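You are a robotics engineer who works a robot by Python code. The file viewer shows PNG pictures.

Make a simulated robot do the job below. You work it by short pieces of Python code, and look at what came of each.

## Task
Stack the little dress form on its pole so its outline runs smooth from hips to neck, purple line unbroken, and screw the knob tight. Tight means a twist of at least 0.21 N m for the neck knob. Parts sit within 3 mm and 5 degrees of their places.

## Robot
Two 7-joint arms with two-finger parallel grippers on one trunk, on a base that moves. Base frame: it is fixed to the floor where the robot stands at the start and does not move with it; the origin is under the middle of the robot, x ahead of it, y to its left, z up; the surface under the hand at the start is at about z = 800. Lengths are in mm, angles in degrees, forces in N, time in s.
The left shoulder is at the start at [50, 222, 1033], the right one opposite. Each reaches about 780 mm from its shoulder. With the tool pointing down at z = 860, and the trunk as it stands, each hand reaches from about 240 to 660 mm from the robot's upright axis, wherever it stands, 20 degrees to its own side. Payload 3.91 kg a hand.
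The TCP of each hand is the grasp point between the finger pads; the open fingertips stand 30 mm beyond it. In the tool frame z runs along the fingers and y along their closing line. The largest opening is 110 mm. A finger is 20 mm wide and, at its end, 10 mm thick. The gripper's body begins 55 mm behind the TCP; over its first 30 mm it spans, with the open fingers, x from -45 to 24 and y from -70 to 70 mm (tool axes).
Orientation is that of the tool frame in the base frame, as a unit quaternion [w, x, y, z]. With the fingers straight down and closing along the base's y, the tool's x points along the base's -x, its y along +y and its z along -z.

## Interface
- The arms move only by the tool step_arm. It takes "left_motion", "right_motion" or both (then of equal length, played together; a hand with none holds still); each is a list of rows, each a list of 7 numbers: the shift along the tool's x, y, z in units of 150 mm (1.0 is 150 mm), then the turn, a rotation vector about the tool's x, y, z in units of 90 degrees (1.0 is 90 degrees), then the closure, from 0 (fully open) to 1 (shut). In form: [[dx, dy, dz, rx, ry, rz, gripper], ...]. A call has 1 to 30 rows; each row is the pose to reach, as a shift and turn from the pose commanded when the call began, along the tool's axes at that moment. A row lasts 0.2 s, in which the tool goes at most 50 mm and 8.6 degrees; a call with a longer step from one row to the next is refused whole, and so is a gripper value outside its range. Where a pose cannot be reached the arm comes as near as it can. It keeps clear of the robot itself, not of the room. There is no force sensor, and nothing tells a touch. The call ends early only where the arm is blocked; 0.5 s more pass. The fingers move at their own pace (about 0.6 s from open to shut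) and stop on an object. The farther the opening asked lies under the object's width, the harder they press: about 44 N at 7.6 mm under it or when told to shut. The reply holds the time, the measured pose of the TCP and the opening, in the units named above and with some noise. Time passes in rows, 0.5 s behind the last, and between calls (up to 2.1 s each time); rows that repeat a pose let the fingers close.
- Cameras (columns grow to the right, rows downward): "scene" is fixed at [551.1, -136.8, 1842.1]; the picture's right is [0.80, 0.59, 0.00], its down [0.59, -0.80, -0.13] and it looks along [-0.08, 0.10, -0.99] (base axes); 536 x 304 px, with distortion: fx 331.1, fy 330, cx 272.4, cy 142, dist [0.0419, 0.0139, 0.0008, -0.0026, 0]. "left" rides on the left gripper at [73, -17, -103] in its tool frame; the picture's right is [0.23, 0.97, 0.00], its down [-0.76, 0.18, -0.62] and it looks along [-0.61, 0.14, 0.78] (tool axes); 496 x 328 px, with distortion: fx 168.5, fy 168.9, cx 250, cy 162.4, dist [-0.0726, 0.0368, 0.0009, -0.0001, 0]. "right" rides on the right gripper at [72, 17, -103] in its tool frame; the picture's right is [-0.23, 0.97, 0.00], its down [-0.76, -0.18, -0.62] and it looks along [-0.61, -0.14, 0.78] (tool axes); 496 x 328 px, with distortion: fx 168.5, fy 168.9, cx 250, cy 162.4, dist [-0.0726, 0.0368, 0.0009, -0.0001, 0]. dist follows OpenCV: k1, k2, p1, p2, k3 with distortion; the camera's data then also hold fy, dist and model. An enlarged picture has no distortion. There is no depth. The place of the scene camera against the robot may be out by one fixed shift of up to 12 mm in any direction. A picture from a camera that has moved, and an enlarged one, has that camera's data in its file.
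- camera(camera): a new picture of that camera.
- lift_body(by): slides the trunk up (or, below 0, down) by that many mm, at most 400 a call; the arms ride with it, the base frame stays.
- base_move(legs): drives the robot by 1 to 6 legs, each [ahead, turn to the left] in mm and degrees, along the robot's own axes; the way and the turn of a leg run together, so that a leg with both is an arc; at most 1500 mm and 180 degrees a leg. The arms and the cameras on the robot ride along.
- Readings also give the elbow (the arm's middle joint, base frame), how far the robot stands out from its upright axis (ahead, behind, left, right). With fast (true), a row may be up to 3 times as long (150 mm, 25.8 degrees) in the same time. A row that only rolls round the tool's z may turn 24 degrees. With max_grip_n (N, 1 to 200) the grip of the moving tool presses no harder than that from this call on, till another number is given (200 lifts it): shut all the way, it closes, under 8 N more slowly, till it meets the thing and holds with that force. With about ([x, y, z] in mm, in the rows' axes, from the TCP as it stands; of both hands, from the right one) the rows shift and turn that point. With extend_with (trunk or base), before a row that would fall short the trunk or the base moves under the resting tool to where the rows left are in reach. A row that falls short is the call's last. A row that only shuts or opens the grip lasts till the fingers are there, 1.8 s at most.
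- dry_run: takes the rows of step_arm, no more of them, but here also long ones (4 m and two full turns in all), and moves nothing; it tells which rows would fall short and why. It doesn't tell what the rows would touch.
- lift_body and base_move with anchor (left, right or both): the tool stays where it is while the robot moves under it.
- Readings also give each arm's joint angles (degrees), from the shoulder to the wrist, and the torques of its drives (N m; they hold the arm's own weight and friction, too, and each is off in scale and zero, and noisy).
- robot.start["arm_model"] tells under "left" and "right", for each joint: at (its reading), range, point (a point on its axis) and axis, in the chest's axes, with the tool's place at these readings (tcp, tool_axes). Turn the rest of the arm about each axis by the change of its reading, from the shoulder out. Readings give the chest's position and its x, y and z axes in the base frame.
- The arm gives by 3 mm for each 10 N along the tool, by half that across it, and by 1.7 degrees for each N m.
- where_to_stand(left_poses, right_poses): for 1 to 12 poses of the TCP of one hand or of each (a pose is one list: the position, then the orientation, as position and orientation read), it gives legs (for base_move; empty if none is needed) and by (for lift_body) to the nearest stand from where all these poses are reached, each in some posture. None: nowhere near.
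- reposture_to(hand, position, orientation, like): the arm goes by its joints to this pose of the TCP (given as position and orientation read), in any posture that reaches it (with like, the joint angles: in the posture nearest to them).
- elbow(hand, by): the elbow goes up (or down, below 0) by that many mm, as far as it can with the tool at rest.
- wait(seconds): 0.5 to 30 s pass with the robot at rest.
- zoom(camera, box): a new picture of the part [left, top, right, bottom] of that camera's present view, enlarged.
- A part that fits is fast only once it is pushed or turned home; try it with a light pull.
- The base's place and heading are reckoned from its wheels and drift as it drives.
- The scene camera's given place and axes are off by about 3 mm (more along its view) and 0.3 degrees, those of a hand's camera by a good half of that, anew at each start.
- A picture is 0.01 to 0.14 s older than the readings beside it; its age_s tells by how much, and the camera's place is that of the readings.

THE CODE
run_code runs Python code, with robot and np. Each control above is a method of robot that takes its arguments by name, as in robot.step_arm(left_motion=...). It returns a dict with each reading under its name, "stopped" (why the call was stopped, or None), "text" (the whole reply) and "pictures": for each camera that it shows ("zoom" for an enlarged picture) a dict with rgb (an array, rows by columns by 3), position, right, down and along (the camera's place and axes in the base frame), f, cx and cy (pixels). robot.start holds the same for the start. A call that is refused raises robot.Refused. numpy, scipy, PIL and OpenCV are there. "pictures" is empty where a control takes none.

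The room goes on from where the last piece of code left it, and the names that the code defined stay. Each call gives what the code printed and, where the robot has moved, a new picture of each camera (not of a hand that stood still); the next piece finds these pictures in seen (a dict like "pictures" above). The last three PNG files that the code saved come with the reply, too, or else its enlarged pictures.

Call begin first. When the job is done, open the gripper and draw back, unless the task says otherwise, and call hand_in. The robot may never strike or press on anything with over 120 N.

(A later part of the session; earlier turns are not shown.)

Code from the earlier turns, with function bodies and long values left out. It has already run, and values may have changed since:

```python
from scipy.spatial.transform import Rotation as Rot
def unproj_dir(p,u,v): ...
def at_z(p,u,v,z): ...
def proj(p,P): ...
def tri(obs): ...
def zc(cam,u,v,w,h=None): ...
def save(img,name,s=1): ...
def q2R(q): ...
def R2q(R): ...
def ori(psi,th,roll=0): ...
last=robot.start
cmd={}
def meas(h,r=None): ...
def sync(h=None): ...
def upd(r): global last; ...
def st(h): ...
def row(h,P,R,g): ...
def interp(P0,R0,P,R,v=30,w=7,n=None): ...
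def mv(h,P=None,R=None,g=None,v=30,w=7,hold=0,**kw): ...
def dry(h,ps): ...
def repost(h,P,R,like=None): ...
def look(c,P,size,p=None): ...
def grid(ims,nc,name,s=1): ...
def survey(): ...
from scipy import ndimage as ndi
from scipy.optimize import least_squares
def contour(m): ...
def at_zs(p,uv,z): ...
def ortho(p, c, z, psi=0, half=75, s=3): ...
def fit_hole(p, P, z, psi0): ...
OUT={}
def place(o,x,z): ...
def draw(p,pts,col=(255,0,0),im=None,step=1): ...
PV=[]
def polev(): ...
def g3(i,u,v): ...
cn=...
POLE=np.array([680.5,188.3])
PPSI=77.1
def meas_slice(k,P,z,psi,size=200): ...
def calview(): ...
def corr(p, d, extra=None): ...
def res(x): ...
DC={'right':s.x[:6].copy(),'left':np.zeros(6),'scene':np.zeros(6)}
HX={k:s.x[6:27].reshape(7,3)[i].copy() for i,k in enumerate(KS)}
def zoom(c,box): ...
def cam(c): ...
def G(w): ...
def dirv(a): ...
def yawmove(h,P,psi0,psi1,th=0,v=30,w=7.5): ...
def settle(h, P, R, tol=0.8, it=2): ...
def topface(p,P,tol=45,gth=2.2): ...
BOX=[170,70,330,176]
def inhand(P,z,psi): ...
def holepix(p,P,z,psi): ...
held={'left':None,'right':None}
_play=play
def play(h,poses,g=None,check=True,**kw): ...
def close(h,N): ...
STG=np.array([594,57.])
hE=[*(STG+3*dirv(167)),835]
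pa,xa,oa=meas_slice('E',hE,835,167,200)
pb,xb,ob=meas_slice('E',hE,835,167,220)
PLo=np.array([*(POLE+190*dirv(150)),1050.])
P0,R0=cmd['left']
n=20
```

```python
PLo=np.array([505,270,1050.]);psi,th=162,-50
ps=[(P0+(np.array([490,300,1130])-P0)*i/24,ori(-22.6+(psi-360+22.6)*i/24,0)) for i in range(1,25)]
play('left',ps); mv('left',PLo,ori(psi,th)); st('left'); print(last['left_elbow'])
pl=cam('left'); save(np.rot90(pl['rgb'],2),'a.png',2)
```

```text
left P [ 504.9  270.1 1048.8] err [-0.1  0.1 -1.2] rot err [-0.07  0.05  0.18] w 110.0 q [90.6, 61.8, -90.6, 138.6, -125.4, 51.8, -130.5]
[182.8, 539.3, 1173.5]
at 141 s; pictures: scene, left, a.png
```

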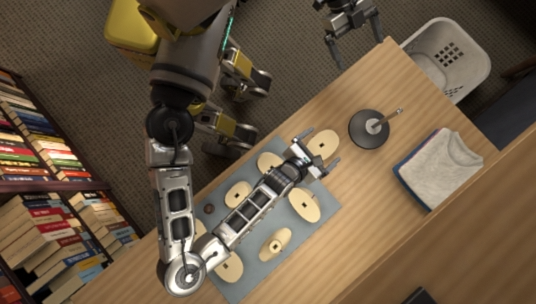

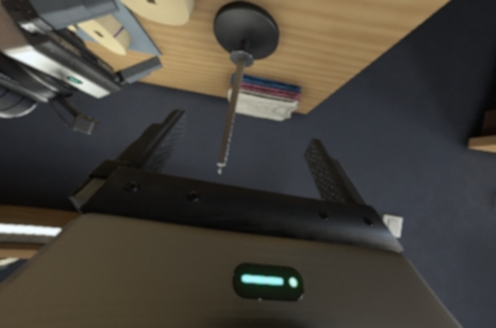

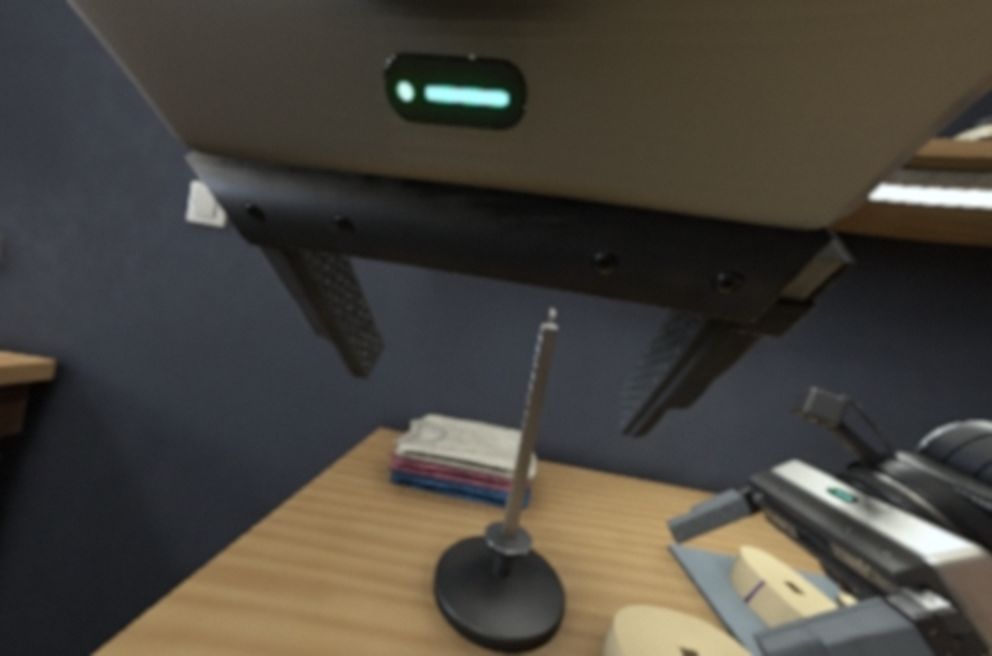

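```python
mv('left',[510,262,1075],ori(162,-60)); st('left')
mv('right',[600,20,1130],ori(77.1,55))
def over(z,s=14,d=-3): return np.array([*(POLE-s*dirv(PPSI)+d*dirv(PPSI+90)),z])
mv('right',over(1120)); st('right')
pr=look('right',[*POLE,1070],50); pl=cam('left'); q=look('left',over(1130)-[*(70*dirv(77)),0],420,pl)
save(np.rot90(q['rgb'],2),'a.png',2); save(pr['rgb'][60:260,150:350],'b.png',3)
```

```text
left P [ 508.6  263.  1075.4] err [-1.4  1.   0.4] rot err [0.05 0.11 0.22] w 110.0 q [87.5, 63.4, -87.6, 141.5, -136.6, 47.6, -123.8]
right P [ 679.6  174.4 1120.7] err [-0.7  0.4  0.7] rot err [-0.33  0.1  -0.07] w 104.0 q [95.6, 43.7, -86.0, 102.5, -90.0, 42.2, 6.9]
at 145 s; pictures: scene, right, left, a.png, b.png
```

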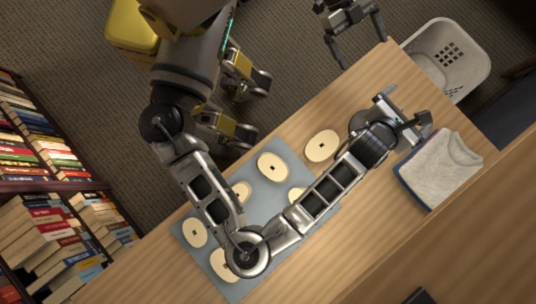

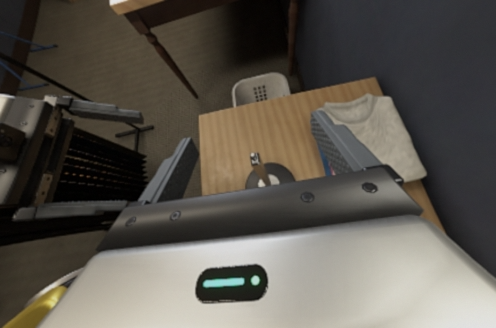

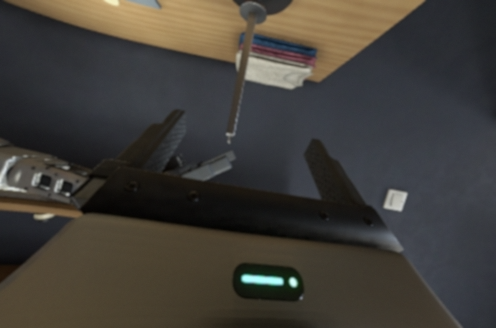

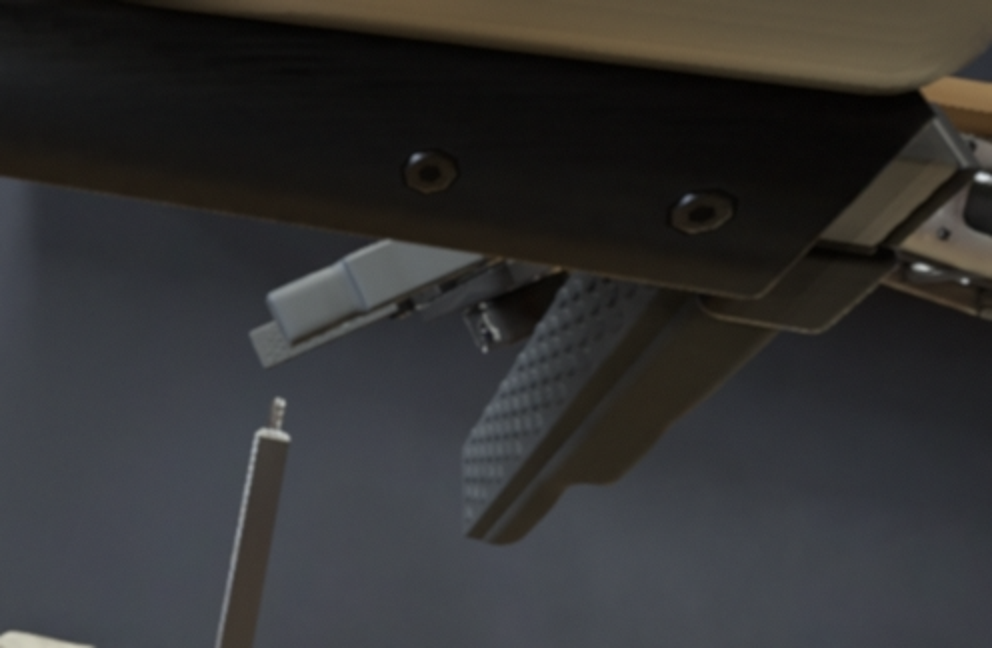

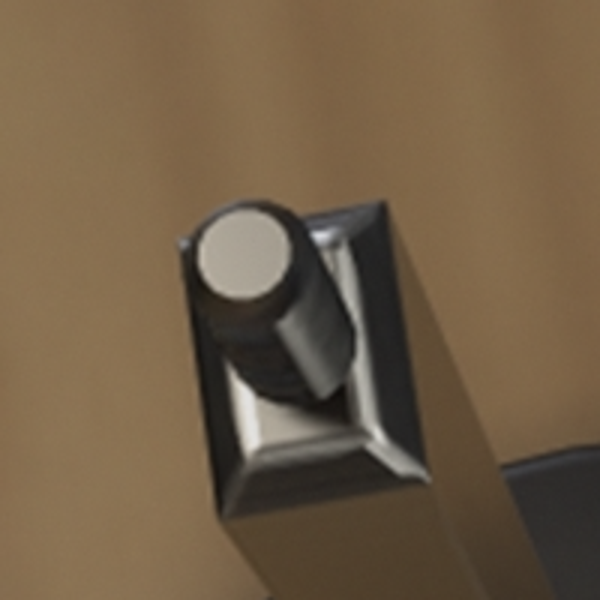

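```python
def c3(p,u,v): return (p,(u+.5)/3-.5+150,(v+.5)/3-.5+60)
cc=lambda o:(corr(o[0],DC['right']),o[1],o[2])
ql=look('left',[*POLE,1070],60)
o_tip=[cc(g3(0,281,132)),cc(g3(1,876,174)),cc(g3(3,861,772)),c3(pr,243,254)]
print(tri(o_tip))
new={'nl':c3(pr,221,520),'nr':c3(pr,432,482),'fr':c3(pr,387,199),'fl':c3(pr,177,238)}
Q=np.array([tri([cc(o) for o in cn[k]]+[new[k]])[0] for k in cn]); print(Q.round(1),Q.mean(0))
Q=np.array([at_z(*new[k],Q[:,2].mean()) for k in cn]);L=(Q[3]-Q[0]+Q[2]-Q[1])/2; W=(Q[1]-Q[0]+Q[2]-Q[3])/2
print(Q.mean(0),np.linalg.norm(L),np.linalg.norm(W),np.degrees(np.arctan2(L[1],L[0])),np.degrees(np.arctan2(W[1],W[0])))
print('collar',tri([cc((PV[0][2],742.5-496,145)),cc((PV[1][2],742-496,469-324)),cc((PV[2][2],243,148))]))
mv('right',over(1120,55)); mv('right',over(960,55)); st('right')
pl=cam('left'); q=look('left',over(1000,110),420,pl)
save(np.rot90(q['rgb'],2),'a.png',2); save(ql['rgb'],'b.png',2); QP=q
```

```text
(array([ 679.91151987,  187.85385899, 1079.47526639]), [array([-2.1,  1.1]), array([-3.8, -1. ]), array([ 5.4, -0.6]), array([1.6, 0.6])])
[[ 673.5  182.6 1062.2]
 [ 683.3  180.1 1063.4]
 [ 686.3  193.5 1063.6]
 [ 676.3  196.  1062.8]] [ 679.8691929   188.03724659 1062.98045449]
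[ 679.81497982  188.20526429 1062.98045449] 13.922486935329351 9.983632589978004 77.62514998137824 -12.940455951014966
collar (array([680.32898563, 188.46908375, 852.59343043]), [array([-1. ,  1.9]), array([-0.9,  0.3]), array([ 1.9, -2.2])])
right P [670.  133.7 958.6] err [-1.1 -0.3 -1.4] rot err [-0.17 -0.1  -0.07] w 104.0 q [79.2, 50.7, -95.6, 107.4, -107.8, 24.1, 8.2]
at 148 s; pictures: scene, right, a.png, b.png
```

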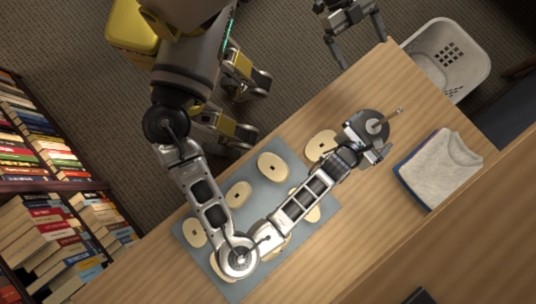

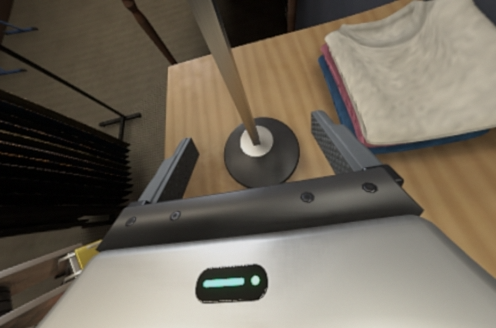

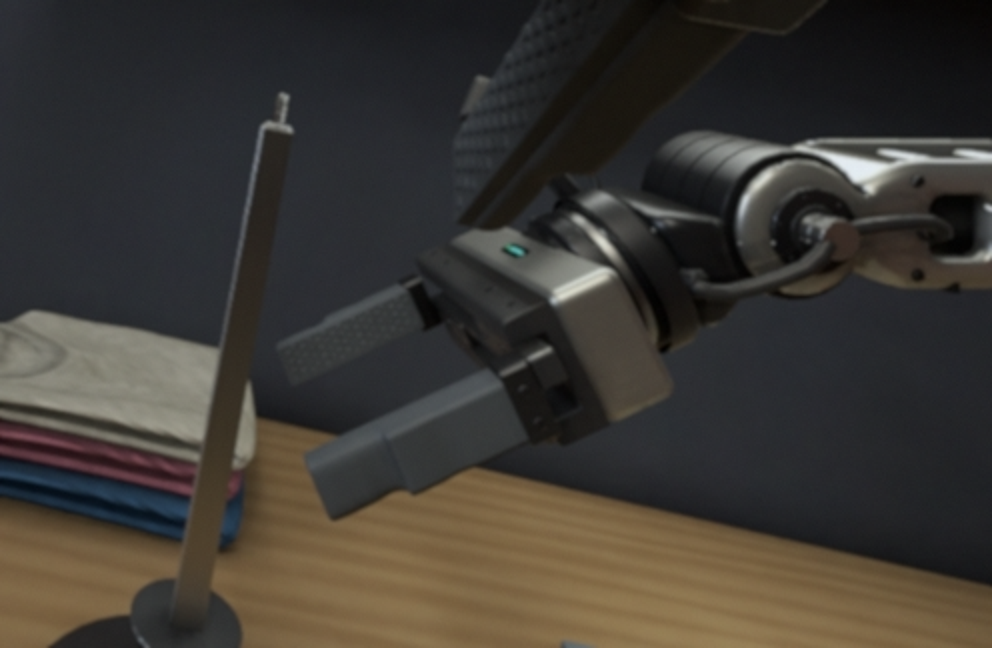

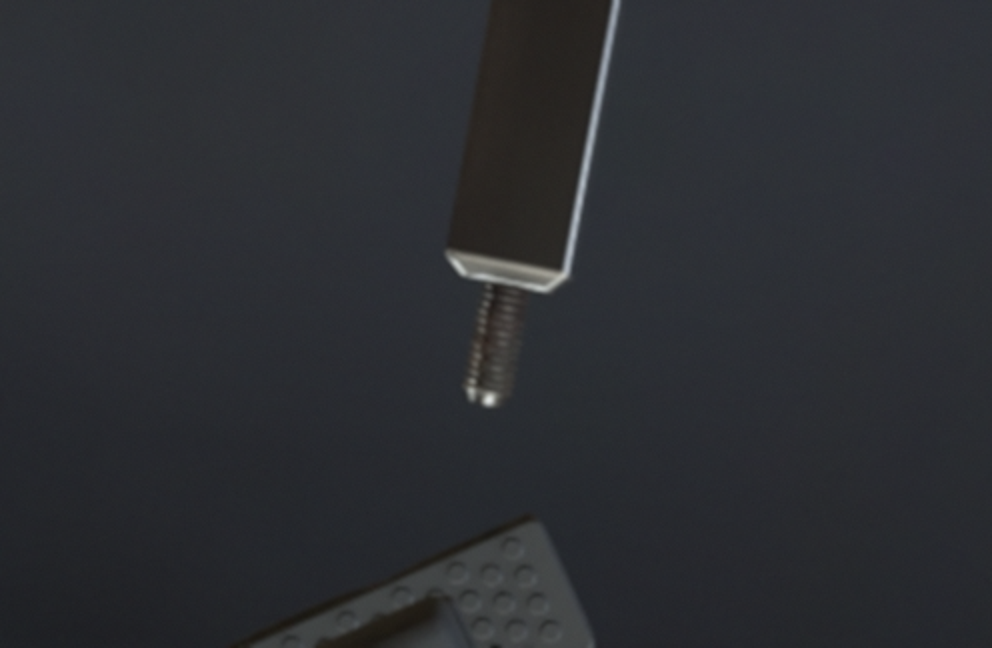

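```python
POLE=np.array([679.9,188.1]); PPSI=77.3; ZT=829.5; TH=55
OFF={'E':-3,'C':-3,'B':-1,'A':2.5,'D':6.5,'F':6}
WID={'E':81,'C':75,'B':63,'A':61,'D':75,'F':75}
def polar_model(o,n=120):
    a=np.arctan2(o[:,1],o[:,0]); r=np.hypot(*o.T); t=np.linspace(-np.pi,np.pi,n,endpoint=False)
    i=np.argsort(a); rr=np.interp(t,a[i],r[i],period=2*np.pi); rr=(rr+rr[(-np.arange(n))%n])/2 if False else np.maximum(rr,rr[(-np.arange(n))%n])
    pts=np.c_[rr*np.cos(t),rr*np.sin(t)]; sm=ndi.gaussian_filter1d(pts,1.5,axis=0,mode='wrap')
    tg=np.roll(sm,-1,0)-np.roll(sm,1,0); nr=np.c_[tg[:,1],-tg[:,0]]; nr/=np.linalg.norm(nr,axis=1)[:,None]
    hp=[];hn=[]
    for t in np.linspace(-.7,.7,6):
        for sg in(1,-1):
            hp+=[[sg*5.3,t*7.3],[t*5.3,sg*7.3]]; hn+=[[-sg,0],[0,-sg]]
    return np.r_[pts,hp],np.r_[nr,hn]
def edges(p,T,pts,nr,rng=2.5):
    # T=(origin,R) of the top face; offset along each normal to the strongest step down in brightness
    g=p['rgb'].astype(np.float32)[...,:2].mean(2); d=np.arange(-rng,rng+.01,.1)
    Q=pts[:,None,:]+nr[:,None,:]*d[None,:,None]
    uv=proj(p,T[0]+Q.reshape(-1,2)@T[1][:,:2].T).reshape(len(pts),len(d),2)
    v=ndi.map_coordinates(g,[uv[...,1],uv[...,0]],order=1,cval=np.nan)
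    dv=-np.gradient(ndi.gaussian_filter1d(v,1.5,axis=1),axis=1)
    ok=np.isfinite(dv).all(1); dv=np.nan_to_num(dv)
    j=dv[:,2:-2].argmax(1)+2; I=np.arange(len(pts))
    o=np.clip(.5*(dv[I,j-1]-dv[I,j+1])/(dv[I,j-1]-2*dv[I,j]+dv[I,j+1]-1e-9),-1,1)
    ok&=(dv[I,j]>1.0)&(v[:,2]>.6*np.nanmedian(v[:,2]))
    return d[j]+o*.1,ok
def fitpose(p,T,pts,nr,free=(0,1,2,3,4,5),rngs=(3.5,2,1)):
    for rng in rngs:
        e,ok=edges(p,T,pts,nr,rng)
        Q=T[0]+(pts+nr*e[:,None])[ok]@T[1][:,:2].T; D=Q-p['position']
        def mk(y):
            x=np.zeros(6);x[list(free)]=y
            return T[0]+x[:3],Rot.from_rotvec(np.radians(x[3:])).as_matrix()@T[1]
        def f(y):
            o,R=mk(y); t=((o-p['position'])@R[:,2])/(D@R[:,2]); X=(p['position']+D*t[:,None]-o)@R[:,:2]
            return ((X-pts[ok])*nr[ok]).sum(1)
        s=least_squares(f,np.zeros(len(free)),loss='cauchy',f_scale=.15 if rng<3 else .5); T=mk(s.x)
    return T,np.median(abs(s.fun)),ok.sum()
def Tflat(x,z): return np.array([x[0],x[1],z]),Rot.from_euler('z',x[2],degrees=True).as_matrix()
def refmodel(k,p,T):
    pts,nr=polar_model(OUT[k]); T,r,n=fitpose(p,T,pts,nr,free=(0,1,5))
    e,ok=edges(p,T,pts,nr,1.5); pts=(pts+nr*e[:,None]); 
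    x,_=fit_hole(p,T[0],T[0][2],np.degrees(np.arctan2(T[1][1,0],T[1][0,0])))
    T2=(np.array([x[0],x[1],T[0][2]]),T[1]); pts=pts+((T[0]-T2[0])@T[1])[:2]
    return T2,pts[ok],nr[ok],x
def desc(T):
    R=T[1]; n=R[:,2]
    return 'hole %s yaw %.2f lean along u %.2f, along front %.2f'%(T[0].round(2),np.degrees(np.arctan2(R[1,0],R[0,0]))%360,np.degrees(n[:2]@dirv(PPSI)),np.degrees(n[:2]@dirv(PPSI+90)))
def showfit(p,T,pts): return draw(p,T[0]+pts@T[1][:,:2].T)
HB=[165,85,345,204]
def pre_t(k,guess):
    c=np.array(guess[:2])+OFF[k]*dirv(167.3)-14*dirv(77.3)
    mv('right',[*c,885],ori(PPSI,TH),g=G(WID[k]+22))
    p,x,o=meas_slice(k,guess,ZT,167.3,200)
    T,r,n=fitpose(p,Tflat(x,ZT),*polar_model(OUT[k]),free=(0,1,2,5)); print(x.round(2),desc(T),r,n)
    yaw=np.degrees(np.arctan2(T[1][1,0],T[1][0,0]))%360
    c=x[:2]+OFF[k]*dirv(yaw)-14*dirv(yaw-90)
    mv('right',[*c,850],ori(yaw-90,TH),v=15); mv('right',[*c,830.5],v=6,hold=1); st('right')
    p=zoom('right',HB); T,pts,nr,x=refmodel(k,p,Tflat([x[0],x[1],yaw],ZT)); print(desc(T),x.round(2),len(pts))
    return p,T,pts,nr
mv('right',[640,60,960])
ref=pre_t('E',[590.3,53.6])
save(showfit(*ref[:3]),'a.png',2)
```

```text
[590.44  51.99 167.33   5.32   7.27] hole [590.45  51.49 830.7 ] yaw 167.57 lean along u 0.00, along front 0.00 0.07927620236165911 113
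right P [590.5  37.1 830.8] err [ 0.1 -0.6  0.3] rot err [-0.09 -0.04 -0.14] w 104.0 q [47.8, 64.5, -89.4, 115.5, -140.9, 10.9, 17.9]
hole [589.18  52.03 829.5 ] yaw 167.63 lean along u 0.00, along front 0.00 [589.18  52.03 167.51   5.31   7.25] 104
at 153 s; pictures: scene, right, a.png
```

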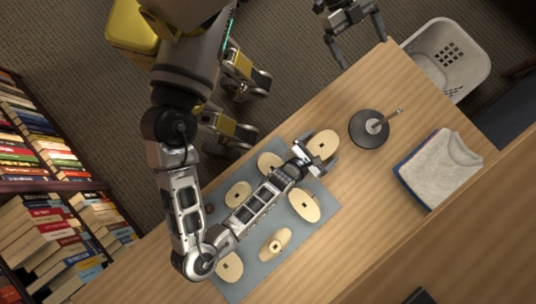

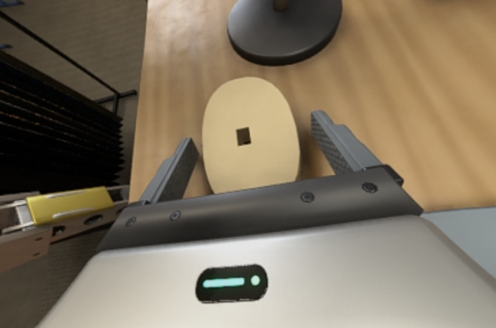

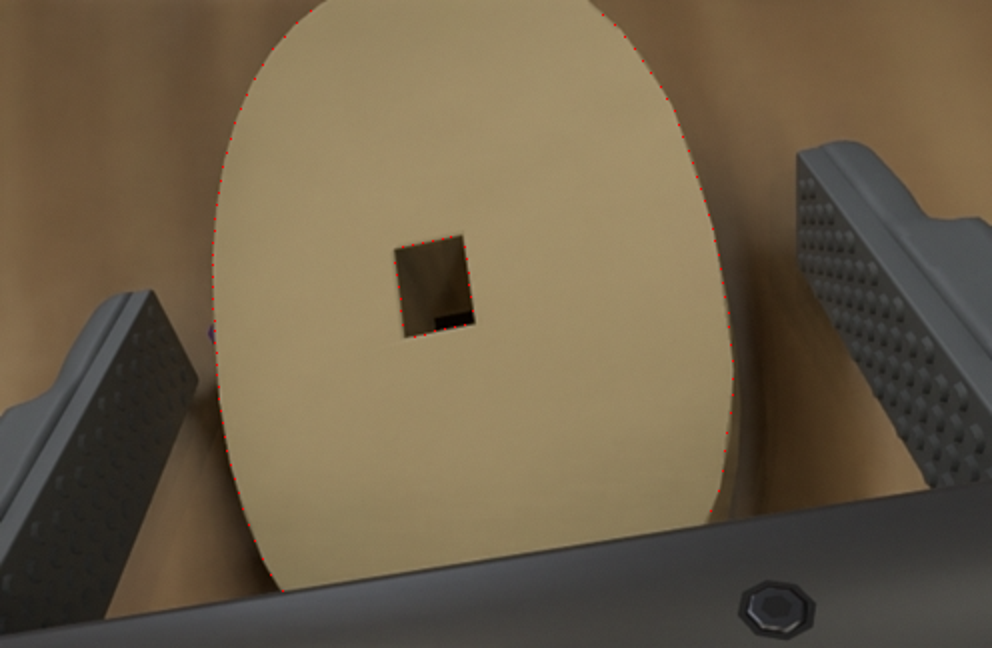

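```python
HB=[155,66,355,198]
p=zoom('right',HB); T,pts,nr,x=refmodel('E',p,ref[1]); ref=(p,T,pts,nr); print(desc(T),len(pts))
def camT(p): return np.array(p['position']),np.stack([p['right'],p['down'],p['along']],1)
def rel(A,B): return A[1].T@(B[0]-A[0]),A[1].T@B[1]
def comp(A,B): return A[0]+A[1]@B[0],A[1]@B[1]
def inv(A): return -A[1].T@A[0],A[1].T
IH={'c':rel(camT(p),T)}
def track(show=True,rngs=(3.5,2,1)):
    r=robot.zoom(camera='right',box=HB); p=corr(r['pictures']['zoom'],DC['right'])
    T,res_,n=fitpose(p,comp(camT(p),IH['c']),ref[2],ref[3],rngs=rngs)
    new=rel(camT(p),T); d=T[0]-comp(camT(p),IH['c'])[0]; IH['c']=new; IH['p']=p; IH['T']=T
    if show: print(desc(T),'| slip',d.round(2),'res %.2f n %d'%(res_,n),'w',last['right_width'],'err',(meas('right')[0]-cmd['right'][0]).round(1))
    return T
close('right',35); track()
mv('right',cmd['right'][0]+[0,0,10],v=5); track()
upd(robot.wait(seconds=2)); track()
save(showfit(IH['p'],IH['T'],ref[2]),'a.png',2)
```

```text
hole [589.16  52.06 829.5 ] yaw 167.65 lean along u 0.00, along front 0.00 121
right P [590.5  37.1 830.8] err [ 0.1 -0.6  0.3] rot err [-0.01  0.02 -0.1 ] w 79.9 q [47.8, 64.5, -89.4, 115.5, -140.9, 10.9, 17.9]
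hole [590.09  51.83 829.51] yaw 167.58 lean along u 0.03, along front -0.12 | slip [ 0.97 -0.28  0.09] res 0.05 n 117 w 79.9 err [ 0.1 -0.6  0.3]
hole [590.37  52.25 839.42] yaw 167.47 lean along u -0.01, along front -0.10 | slip [-0.01 -0.01 -0.  ] res 0.06 n 116 w 79.9 err [-1.  -1.2  1.1]
hole [590.41  52.21 839.34] yaw 167.51 lean along u -0.03, along front -0.08 | slip [0.   0.01 0.  ] res 0.06 n 116 w 79.9 err [-1.  -1.2  1. ]
at 158 s; pictures: scene, right, a.png
```

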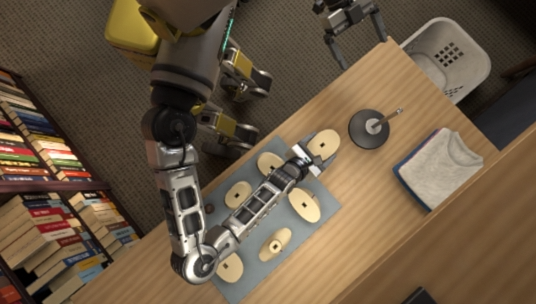

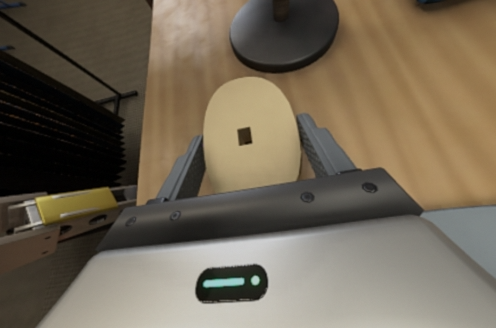

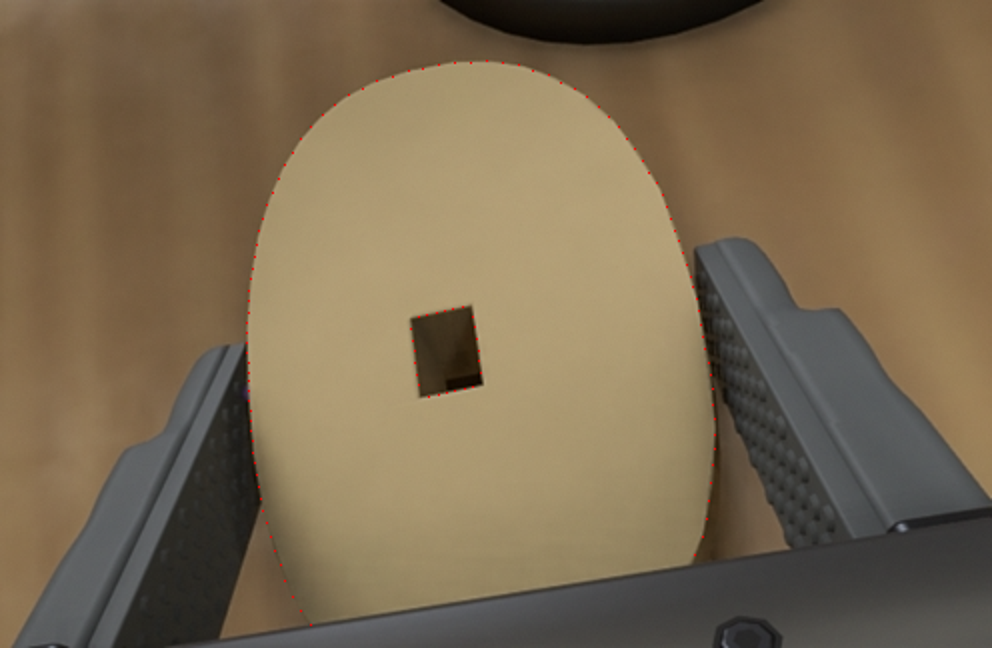

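```python
def smooth(h,P,R=None,vmax=20,w=5):
    P0,R0=cmd[h]; R=R0 if R is None else R; P=np.array(P,float)
    rv=Rot.from_matrix(R0.T@R).as_rotvec()
    n=int(np.ceil(1.5*max(np.linalg.norm(P-P0)/vmax,np.degrees(np.linalg.norm(rv))/w,1)))
    ss=[(lambda t:t*t*(3-2*t))(i/n) for i in range(1,n+1)]
    return play(h,[(P0+(P-P0)*s,R0@Rot.from_rotvec(rv*s).as_matrix()) for s in ss])
# camera in the tool frame (constant)
r=robot.camera(camera='right'); TC=rel(meas('right',r),camT(corr(r['pictures']['right'],DC['right']))); print(TC[0])
BIAS=np.zeros(3)
def aim(zt,xy=None,yaw=None):
    xy=POLE if xy is None else xy
    Ts=Tflat([xy[0],xy[1],PPSI+90 if yaw is None else yaw],zt)
    P,R=comp(Ts,inv(comp(TC,IH['c']))); return P+BIAS,R
smooth('right',[*cmd['right'][0][:2],1120]); track()
smooth('right',*aim(1115)); track(); st('right')
ql=look('left',[*POLE,1085],130); save(np.rot90(ql['rgb'],2),'a.png',2)
```

```text
Traceback (most recent call last):
  File "code43", line 9, in <module>
    r=robot.camera(camera='right'); TC=rel(meas('right',r),camT(corr(r['pictures']['right'],DC['right']))); print(TC[0])
                                           ~~~~^^^^^^^^^^^
  File "code4", line 16, in meas
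    return np.array(r[h+'_position'],float),q2R(r[h+'_orientation'])
                    ~^^^^^^^^^^^^^^^
KeyError: 'right_position'
at 158 s; pictures: none, as the robot has not moved
```

```python
TC0=rel(meas('right',robot.start),camT(corr(robot.start['pictures']['right'],DC['right'])))
TC=rel(meas('right'),camT(cam('right'))); print(TC0[0],TC[0],np.degrees(Rot.from_matrix(TC0[1].T@TC[1]).as_rotvec()))
TC=((TC0[0]+TC[0])/2,TC[1])
BIAS=np.zeros(3)
def aim(zt,xy=None,yaw=None):
    xy=POLE if xy is None else xy
    Ts=Tflat([xy[0],xy[1],PPSI+90 if yaw is None else yaw],zt)
    P,R=comp(Ts,inv(comp(TC,IH['c']))); return P+BIAS,R
print(aim(1115))
assert np.linalg.norm(TC0[0]-TC[0])<1.5
smooth('right',[*cmd['right'][0][:2],1120]); track()
smooth('right',*aim(1115)); track(); st('right')
ql=look('left',[*POLE,1085],130); save(np.rot90(ql['rgb'],2),'a.png',2)
```

```text
[  72.4193296    15.91117371 -102.79012919] [  70.55567886   16.32427291 -102.1003398 ] [ 0.09825478 -0.0745407   0.13173417]
(array([ 678.97591932,  172.09918019, 1116.22218998]), array([[ 0.12514139,  0.97543343,  0.18012398],
       [ 0.56300891, -0.21912526,  0.79702811],
       [ 0.81710049,  0.00200228, -0.57675243]]))
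hole [ 592.25   52.5  1119.87] yaw 167.38 lean along u -0.02, along front -0.14 | slip [ 0.02 -0.1   0.2 ] res 0.06 n 108 w 79.9 err [ 0.2 -1.1 -1.2]
hole [ 680.03  186.79 1114.24] yaw 167.47 lean along u 0.01, along front -0.34 | slip [-0.03  0.07 -0.16] res 0.06 n 106 w 79.9 err [ 2.4  0.4 -0.5]
right P [ 681.4  172.6 1115.5] err [ 2.4  0.4 -0.5] rot err [ 0.18  0.23 -0.04] w 79.9 q [94.4, 44.2, -85.3, 102.8, -90.0, 42.1, 5.9]
at 165 s; pictures: scene, right, a.png
```

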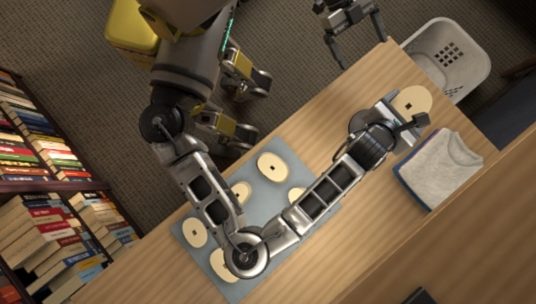

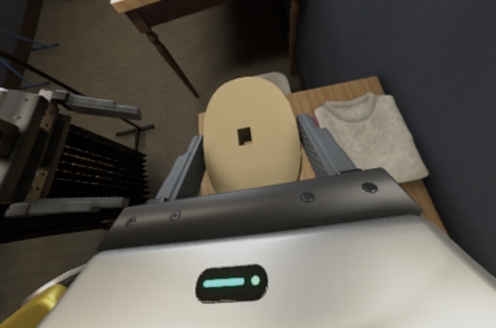

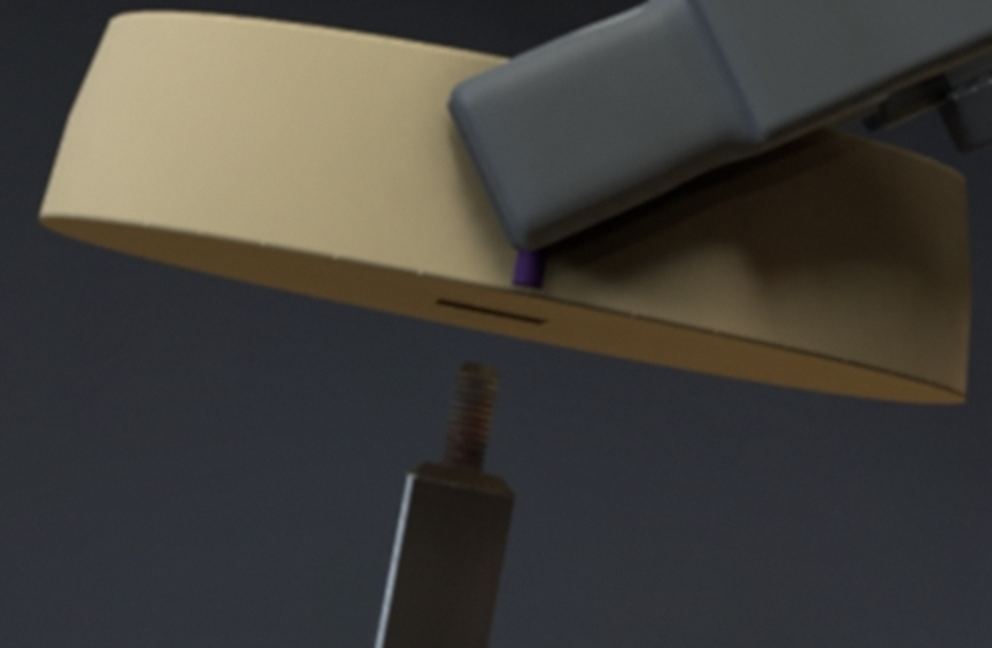

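```python
BIAS[:2]+=0.9*dirv(PPSI); BIAS[2]+=0.5
mv('right',*aim(1108),v=4,hold=1); track()
mv('right',*aim(1097),v=4,hold=1); track()
ql=look('left',[*POLE,1075],100); qh=look('right',IH['T'][0],40)
im=draw(qh,np.array([[POLE[0]+2*np.cos(a),POLE[1]+2*np.sin(a),1079.5] for a in np.arange(0,6.3,.3)]))
grid([np.rot90(ql['rgb'],2),im],2,'a.png',1.5)
```

```text
hole [ 680.39  189.   1108.65] yaw 167.43 lean along u 0.34, along front 0.14 | slip [ 0.01 -0.01  0.  ] res 0.07 n 107 w 79.9 err [ 0.4 -0.9 -1.3]
hole [ 678.65  188.5  1098.73] yaw 167.54 lean along u 0.26, along front 0.10 | slip [ 0.    0.02 -0.02] res 0.07 n 107 w 79.9 err [ 0.4 -1.  -0.7]
at 167 s; pictures: scene, right, a.png
```

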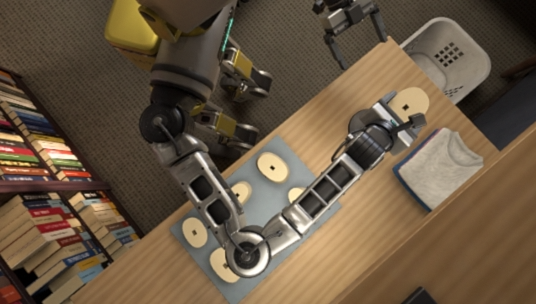

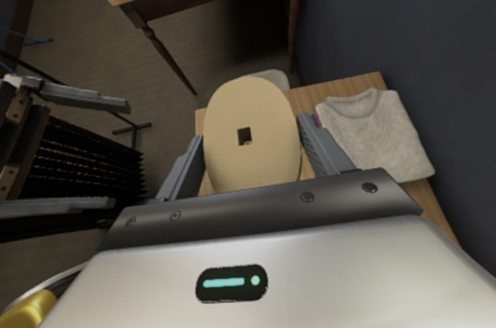

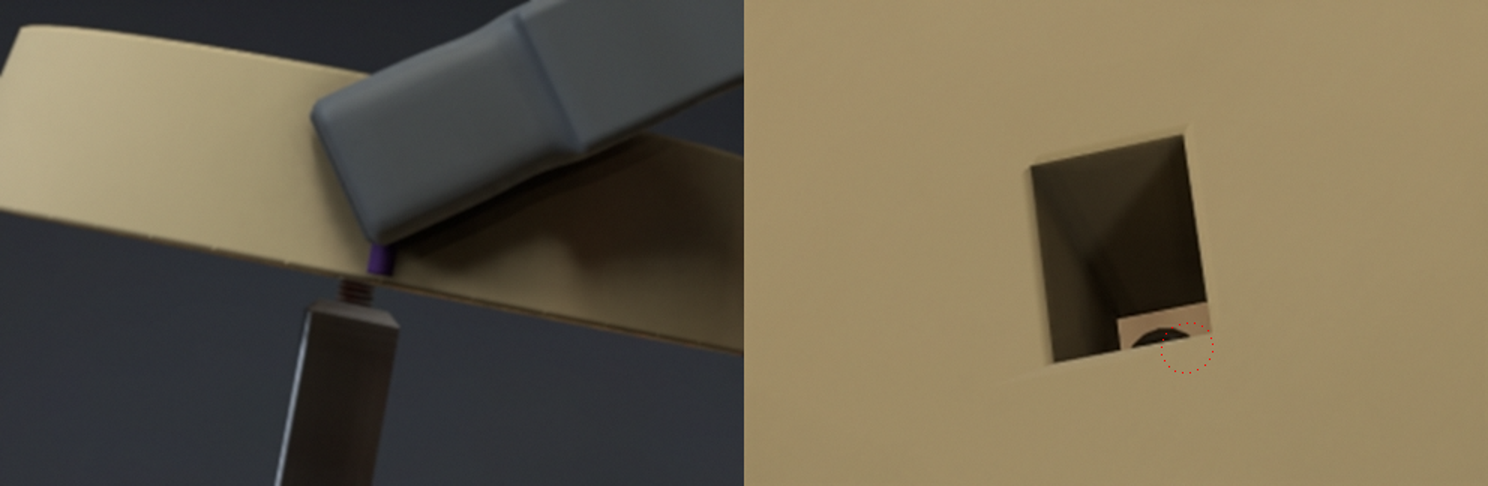

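```python
def descend(zs,v=4,lim=3.0):
    for z in zs:
        mv('right',*aim(z),v=v); z0=IH['c'][0].copy()
        T=track(); e=meas('right')[0]-cmd['right'][0]
        if e[2]>lim or np.linalg.norm(IH['c'][0]-z0)>1.5:
            print('resistance at',z,last['right_joint torques']); return False
    return True
descend([1094,1091,1088,1084,1078,1070])
ql=look('left',[*POLE,1065],130); qh=look('right',IH['T'][0],60)
grid([np.rot90(ql['rgb'],2),qh],2,'a.png',1.5); print(last['right_joint torques'])
```

```text
hole [ 681.49  188.39 1093.78] yaw 167.57 lean along u 0.40, along front 0.18 | slip [ 0.01 -0.   -0.  ] res 0.06 n 107 w 79.9 err [ 1.   0.5 -1. ]
hole [ 680.3   189.21 1091.75] yaw 167.60 lean along u 0.24, along front 0.06 | slip [ 0.01 -0.01  0.  ] res 0.06 n 107 w 79.9 err [ 1.2 -0.7  0.5]
hole [ 679.23  188.31 1090.8 ] yaw 167.65 lean along u 0.10, along front 0.22 | slip [-0.   -0.01  0.02] res 0.06 n 107 w 79.9 err [ 1.4 -1.2  1.5]
hole [ 680.05  188.66 1085.67] yaw 167.53 lean along u 0.35, along front 0.17 | slip [ 0.01  0.01 -0.01] res 0.07 n 107 w 79.9 err [ 0.3 -1.2 -0.8]
hole [ 679.11  187.63 1078.01] yaw 167.53 lean along u 0.45, along front 0.10 | slip [ 0.    0.01 -0.01] res 0.06 n 107 w 79.9 err [ 1.2 -0.1  0. ]
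hole [ 679.9   188.17 1071.44] yaw 167.50 lean along u 0.43, along front 0.08 | slip [ 0.   -0.04  0.  ] res 0.07 n 107 w 79.9 err [ 0.3 -0.8 -0.3]
[12.44, 0.72, 6.56, 0.56, -0.17, -0.88, 0.14]
at 171 s; pictures: scene, right, a.png
```

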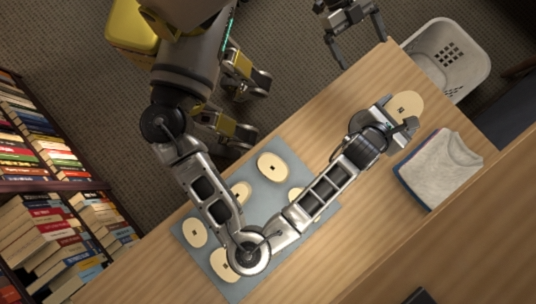

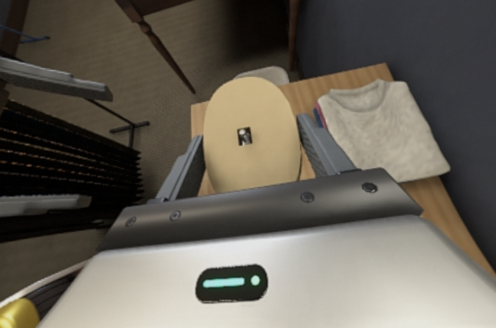

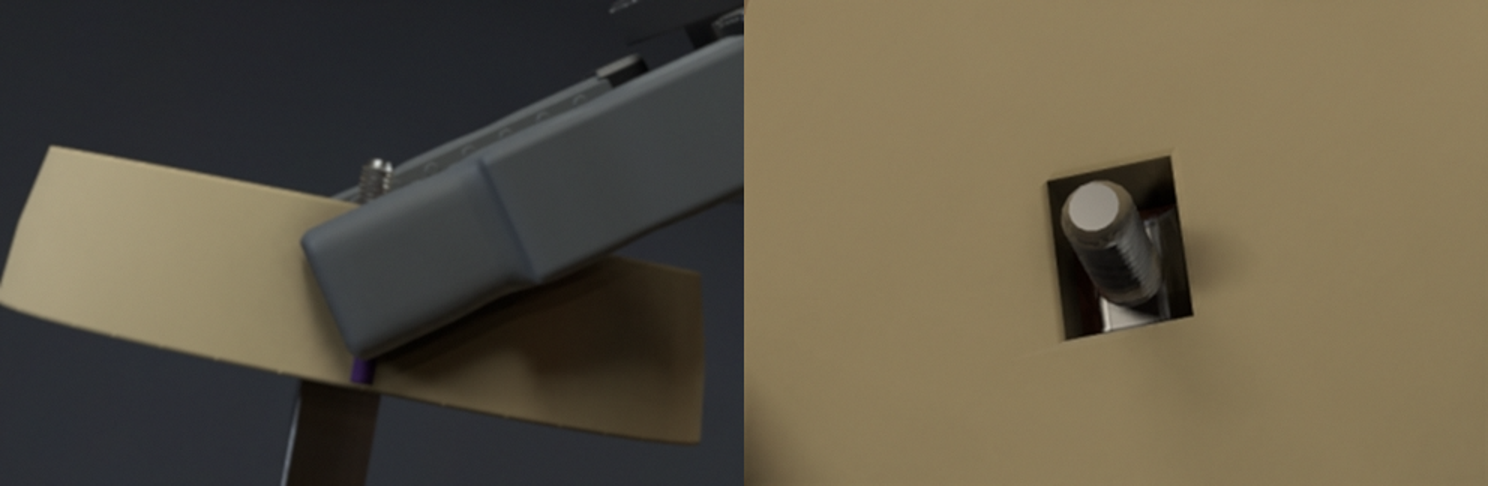

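```python
IH['aim']=IH['c']
def aim(zt,xy=None,yaw=None):
    xy=POLE if xy is None else xy
    Ts=Tflat([xy[0],xy[1],PPSI+90 if yaw is None else yaw],zt)
    P,R=comp(Ts,inv(comp(TC,IH['aim']))); return P+BIAS,R
ok=descend([1060,1045,1030,1010,990,970,950,930,910,895,887],v=6)
print(last['right_joint torques'])
pl=cam('left'); ql=look('left',[*POLE,900],250,pl)
grid([np.rot90(ql['rgb'],2),showfit(IH['p'],IH['T'],ref[2])],2,'a.png',1.5)
```

```text
hole [ 679.52  188.14 1062.74] yaw 167.61 lean along u 0.25, along front 0.54 | slip [-0.11 -0.09  0.11] res 0.08 n 104 w 79.9 err [ 1.  -0.4  0.9]
hole [ 679.29  187.09 1044.85] yaw 167.10 lean along u -1.01, along front 0.66 | slip [-0.3  -1.1  -0.06] res 0.06 n 90 w 79.9 err [-0.  -1.1 -0.6]
hole [ 679.14  186.65 1030.49] yaw 167.17 lean along u -0.84, along front 0.52 | slip [ 0.07  0.22 -0.02] res 0.06 n 88 w 79.9 err [-0.5  0.5 -0.5]
hole [ 678.24  186.44 1012.04] yaw 167.27 lean along u -1.11, along front 0.85 | slip [-0.14 -0.18  0.01] res 0.07 n 86 w 79.9 err [ 0.8 -1.3  0.6]
hole [679.35 187.02 990.93] yaw 167.22 lean along u -1.22, along front 0.88 | slip [-0.   -0.1  -0.05] res 0.07 n 83 w 79.9 err [ 1.3 -0.2  0.2]
hole [680.4  187.15 972.73] yaw 167.26 lean along u -0.71, along front 0.46 | slip [ 0.18  0.49 -0.08] res 0.07 n 83 w 79.9 err [-0.6 -0.2  0.6]
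hole [680.69 185.86 951.2 ] yaw 167.16 lean along u -0.86, along front 0.06 | slip [ 0.06  0.01 -0.09] res 0.07 n 83 w 79.9 err [-0.9 -1.  -0. ]
hole [678.96 187.57 931.12] yaw 167.26 lean along u -0.84, along front 0.14 | slip [0.01 0.04 0.03] res 0.07 n 83 w 79.9 err [-0.4 -0.3  1. ]
hole [679.84 188.09 911.55] yaw 167.51 lean along u 0.13, along front -0.01 | slip [0.2  0.64 0.09] res 0.08 n 77 w 79.9 err [-0.6 -1.3  0.2]
hole [680.02 188.87 897.15] yaw 167.61 lean along u 0.15, along front 0.02 | slip [ 0.03  0.11 -0.02] res 0.07 n 81 w 79.9 err [-0.4 -0.1  0.2]
hole [679.35 187.85 887.85] yaw 167.67 lean along u 0.14, along front 0.33 | slip [-0.07 -0.02  0.01] res 0.08 n 84 w 79.9 err [ 0.5 -0.7  0.8]
[12.36, 0.81, 6.26, 1.88, -0.2, -0.86, 0.14]
at 182 s; pictures: scene, right, a.png
```

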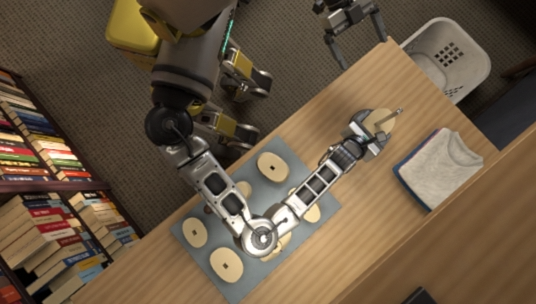

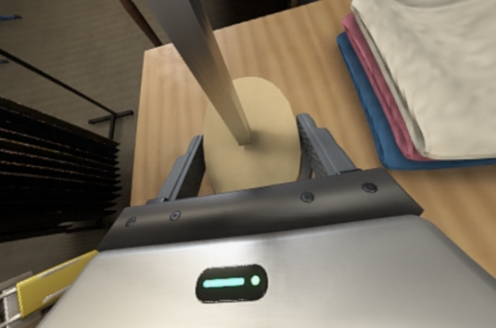

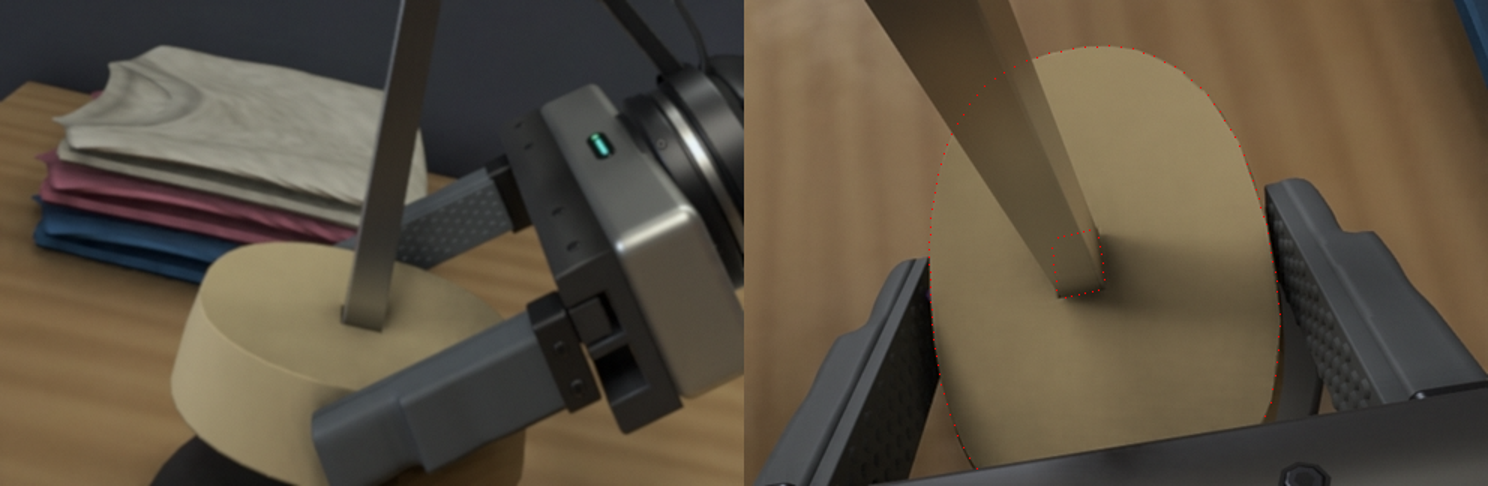

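```python
def seat(z0,z1,step=1.0):
    base=np.array(last['right_joint torques']); z=z0
    while z>=z1:
        mv('right',*aim(z),v=4); tq=np.array(last['right_joint torques']); e=meas('right')[0]-cmd['right'][0]
        print(z,e.round(1),(tq-base).round(2))
        if np.hypot(tq[5]-base[5],tq[4]-base[4])>0.45: return z
        z-=step
    return None
zc=seat(884,876); print(zc); track()
```

```text
884 [-0.6 -1.1  0.6] [-0.33 -0.32 -0.25 -0.02  0.1  -0.02 -0.06]
883.0 [ 0.3 -0.   0.2] [-0.75  0.18 -0.65  0.17  0.15  0.07 -0.08]
882.0 [0.4 0.1 1.1] [-0.19 -0.18 -0.91 -0.6   0.04  0.25 -0.11]
881.0 [ 0.4 -0.   2. ] [-1.86  0.51 -1.46  0.06  0.01  0.54 -0.08]
881.0
hole [679.53 187.69 885.06] yaw 167.67 lean along u -0.06, along front -0.32 | slip [ 0.12  0.08 -0.02] res 0.06 n 88 w 79.9 err [ 0.4 -0.   2. ]
at 184 s; pictures: scene, right, 461_zoom.png
```

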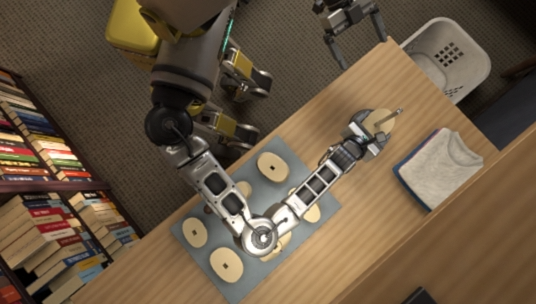

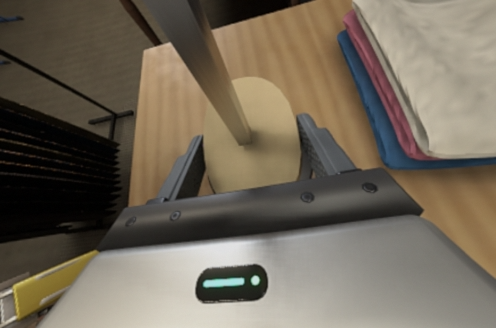

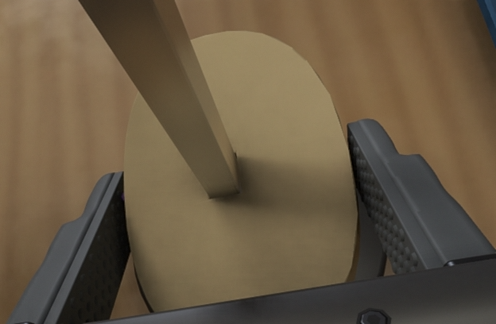

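```python
def release(k,zc):
    mv('right',*aim(zc+1.5),v=4)
    mv('right',g=G(WID[k]+24),hold=3)
    p=zoom('right',HB); T,r,n=fitpose(p,comp(camT(p),IH['c']),ref[2],ref[3]); print('released',desc(T),r,n,last['right_width'])
    P,R=cmd['right']; mv('right',P-60*R[:,2],v=15); mv('right',P-60*R[:,2]-[*(50*dirv(77)),-30],v=25)
    return T
TOP={}
TOP['E']=release('E',881)
pl=cam('left'); ql=look('left',[*POLE,900],250,pl); qr=look('right',[*POLE,880],220)
grid([np.rot90(ql['rgb'],2),qr],2,'a.png',1.5)
```

```text
released hole [679.57 187.9  884.25] yaw 167.67 lean along u -0.13, along front -0.17 0.06392440498336242 86 105.0
at 187 s; pictures: scene, right, a.png
```

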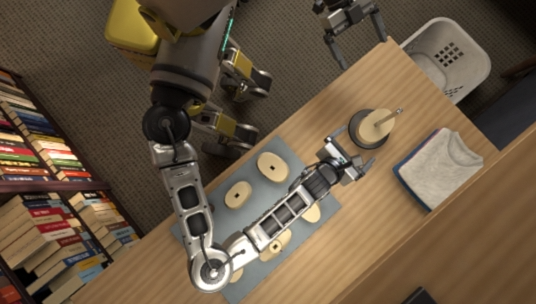

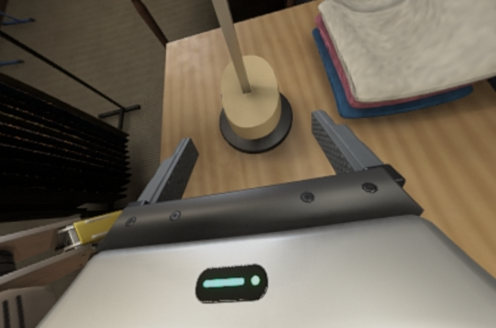

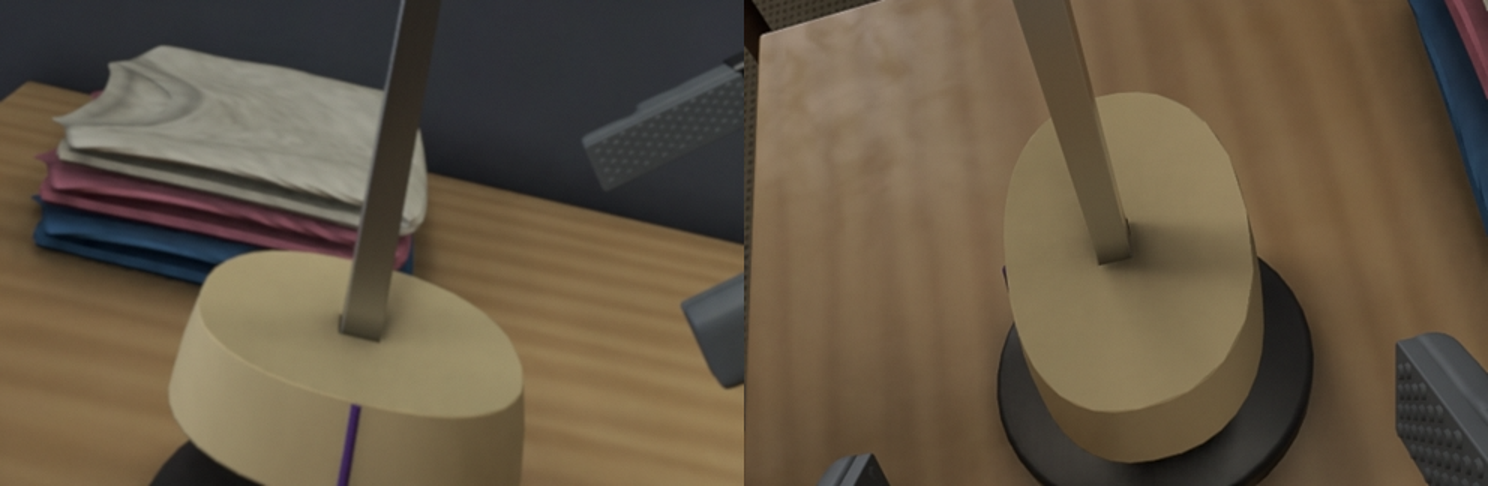

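```python
def hover_top(k,psi_from,psi):
    c=HX[k][:2]+OFF[k]*dirv(psi+90)
    yawmove('right',[*c,930],psi_from,psi)
    mv('right',[*c,885],g=G(WID[k]+16),hold=1)
    p,x,o=meas_slice(k,HX[k],837,psi+90,190)
    T,r,n=fitpose(p,Tflat(x,837),*polar_model(OUT[k]),free=(0,1,2,5)); print(x.round(2),desc(T),r,n,HX[k].round(1))
    yaw=(np.degrees(np.arctan2(T[1][1,0],T[1][0,0]))-psi-90+180)%360-180+psi+90
    assert np.linalg.norm(x[:2]-HX[k][:2])<4 and abs(yaw-psi-90)<4
    c=(x[:2]+HX[k][:2])/2+OFF[k]*dirv(yaw)
    save(showfit(p,T,polar_model(OUT[k])[0]),'a.png')
    return c,yaw-90
def grab_top(k,c,psi,N=35,lift=12):
    mv('right',[*c,875],ori(psi,0)); mv('right',[*c,841.5],v=10,hold=1); st('right')
    close('right',N); p1=zoom('right',BOX)
    mv('right',[*c,841.5+lift],v=6); p2=zoom('right',BOX); st('right')
    grid([p1,p2],2,'b.png')
mv('right',[600,20,960],ori(77,0))
c,ps_=hover_top('C',77,177.5); grab_top('C',c,ps_)
```

```text
[509.93 -94.59 268.03   5.31   7.28] hole [509.07 -94.43 838.52] yaw 267.89 lean along u 0.00, along front 0.00 0.08588548612467646 143 [510.7 -94.6 836.9]
right P [510.3 -93.3 842.1] err [-0.1 -1.7  0.6] rot err [ 0.11 -0.    0.05] w 90.9 q [88.6, 65.3, -122.0, 136.0, -115.7, 67.9, -79.6]
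right P [510.5 -93.  842.4] err [ 0.1 -1.4  0.9] rot err [-0.11  0.35  0.05] w 73.1 q [88.7, 65.1, -121.8, 135.7, -115.0, 68.1, -79.9]
right P [510.5 -92.9 854.2] err [ 0.1 -1.3  0.7] rot err [0.01 0.34 0.05] w 73.1 q [90.2, 65.9, -120.7, 136.9, -112.9, 69.6, -80.4]
at 199 s; pictures: scene, right, a.png, b.png
```

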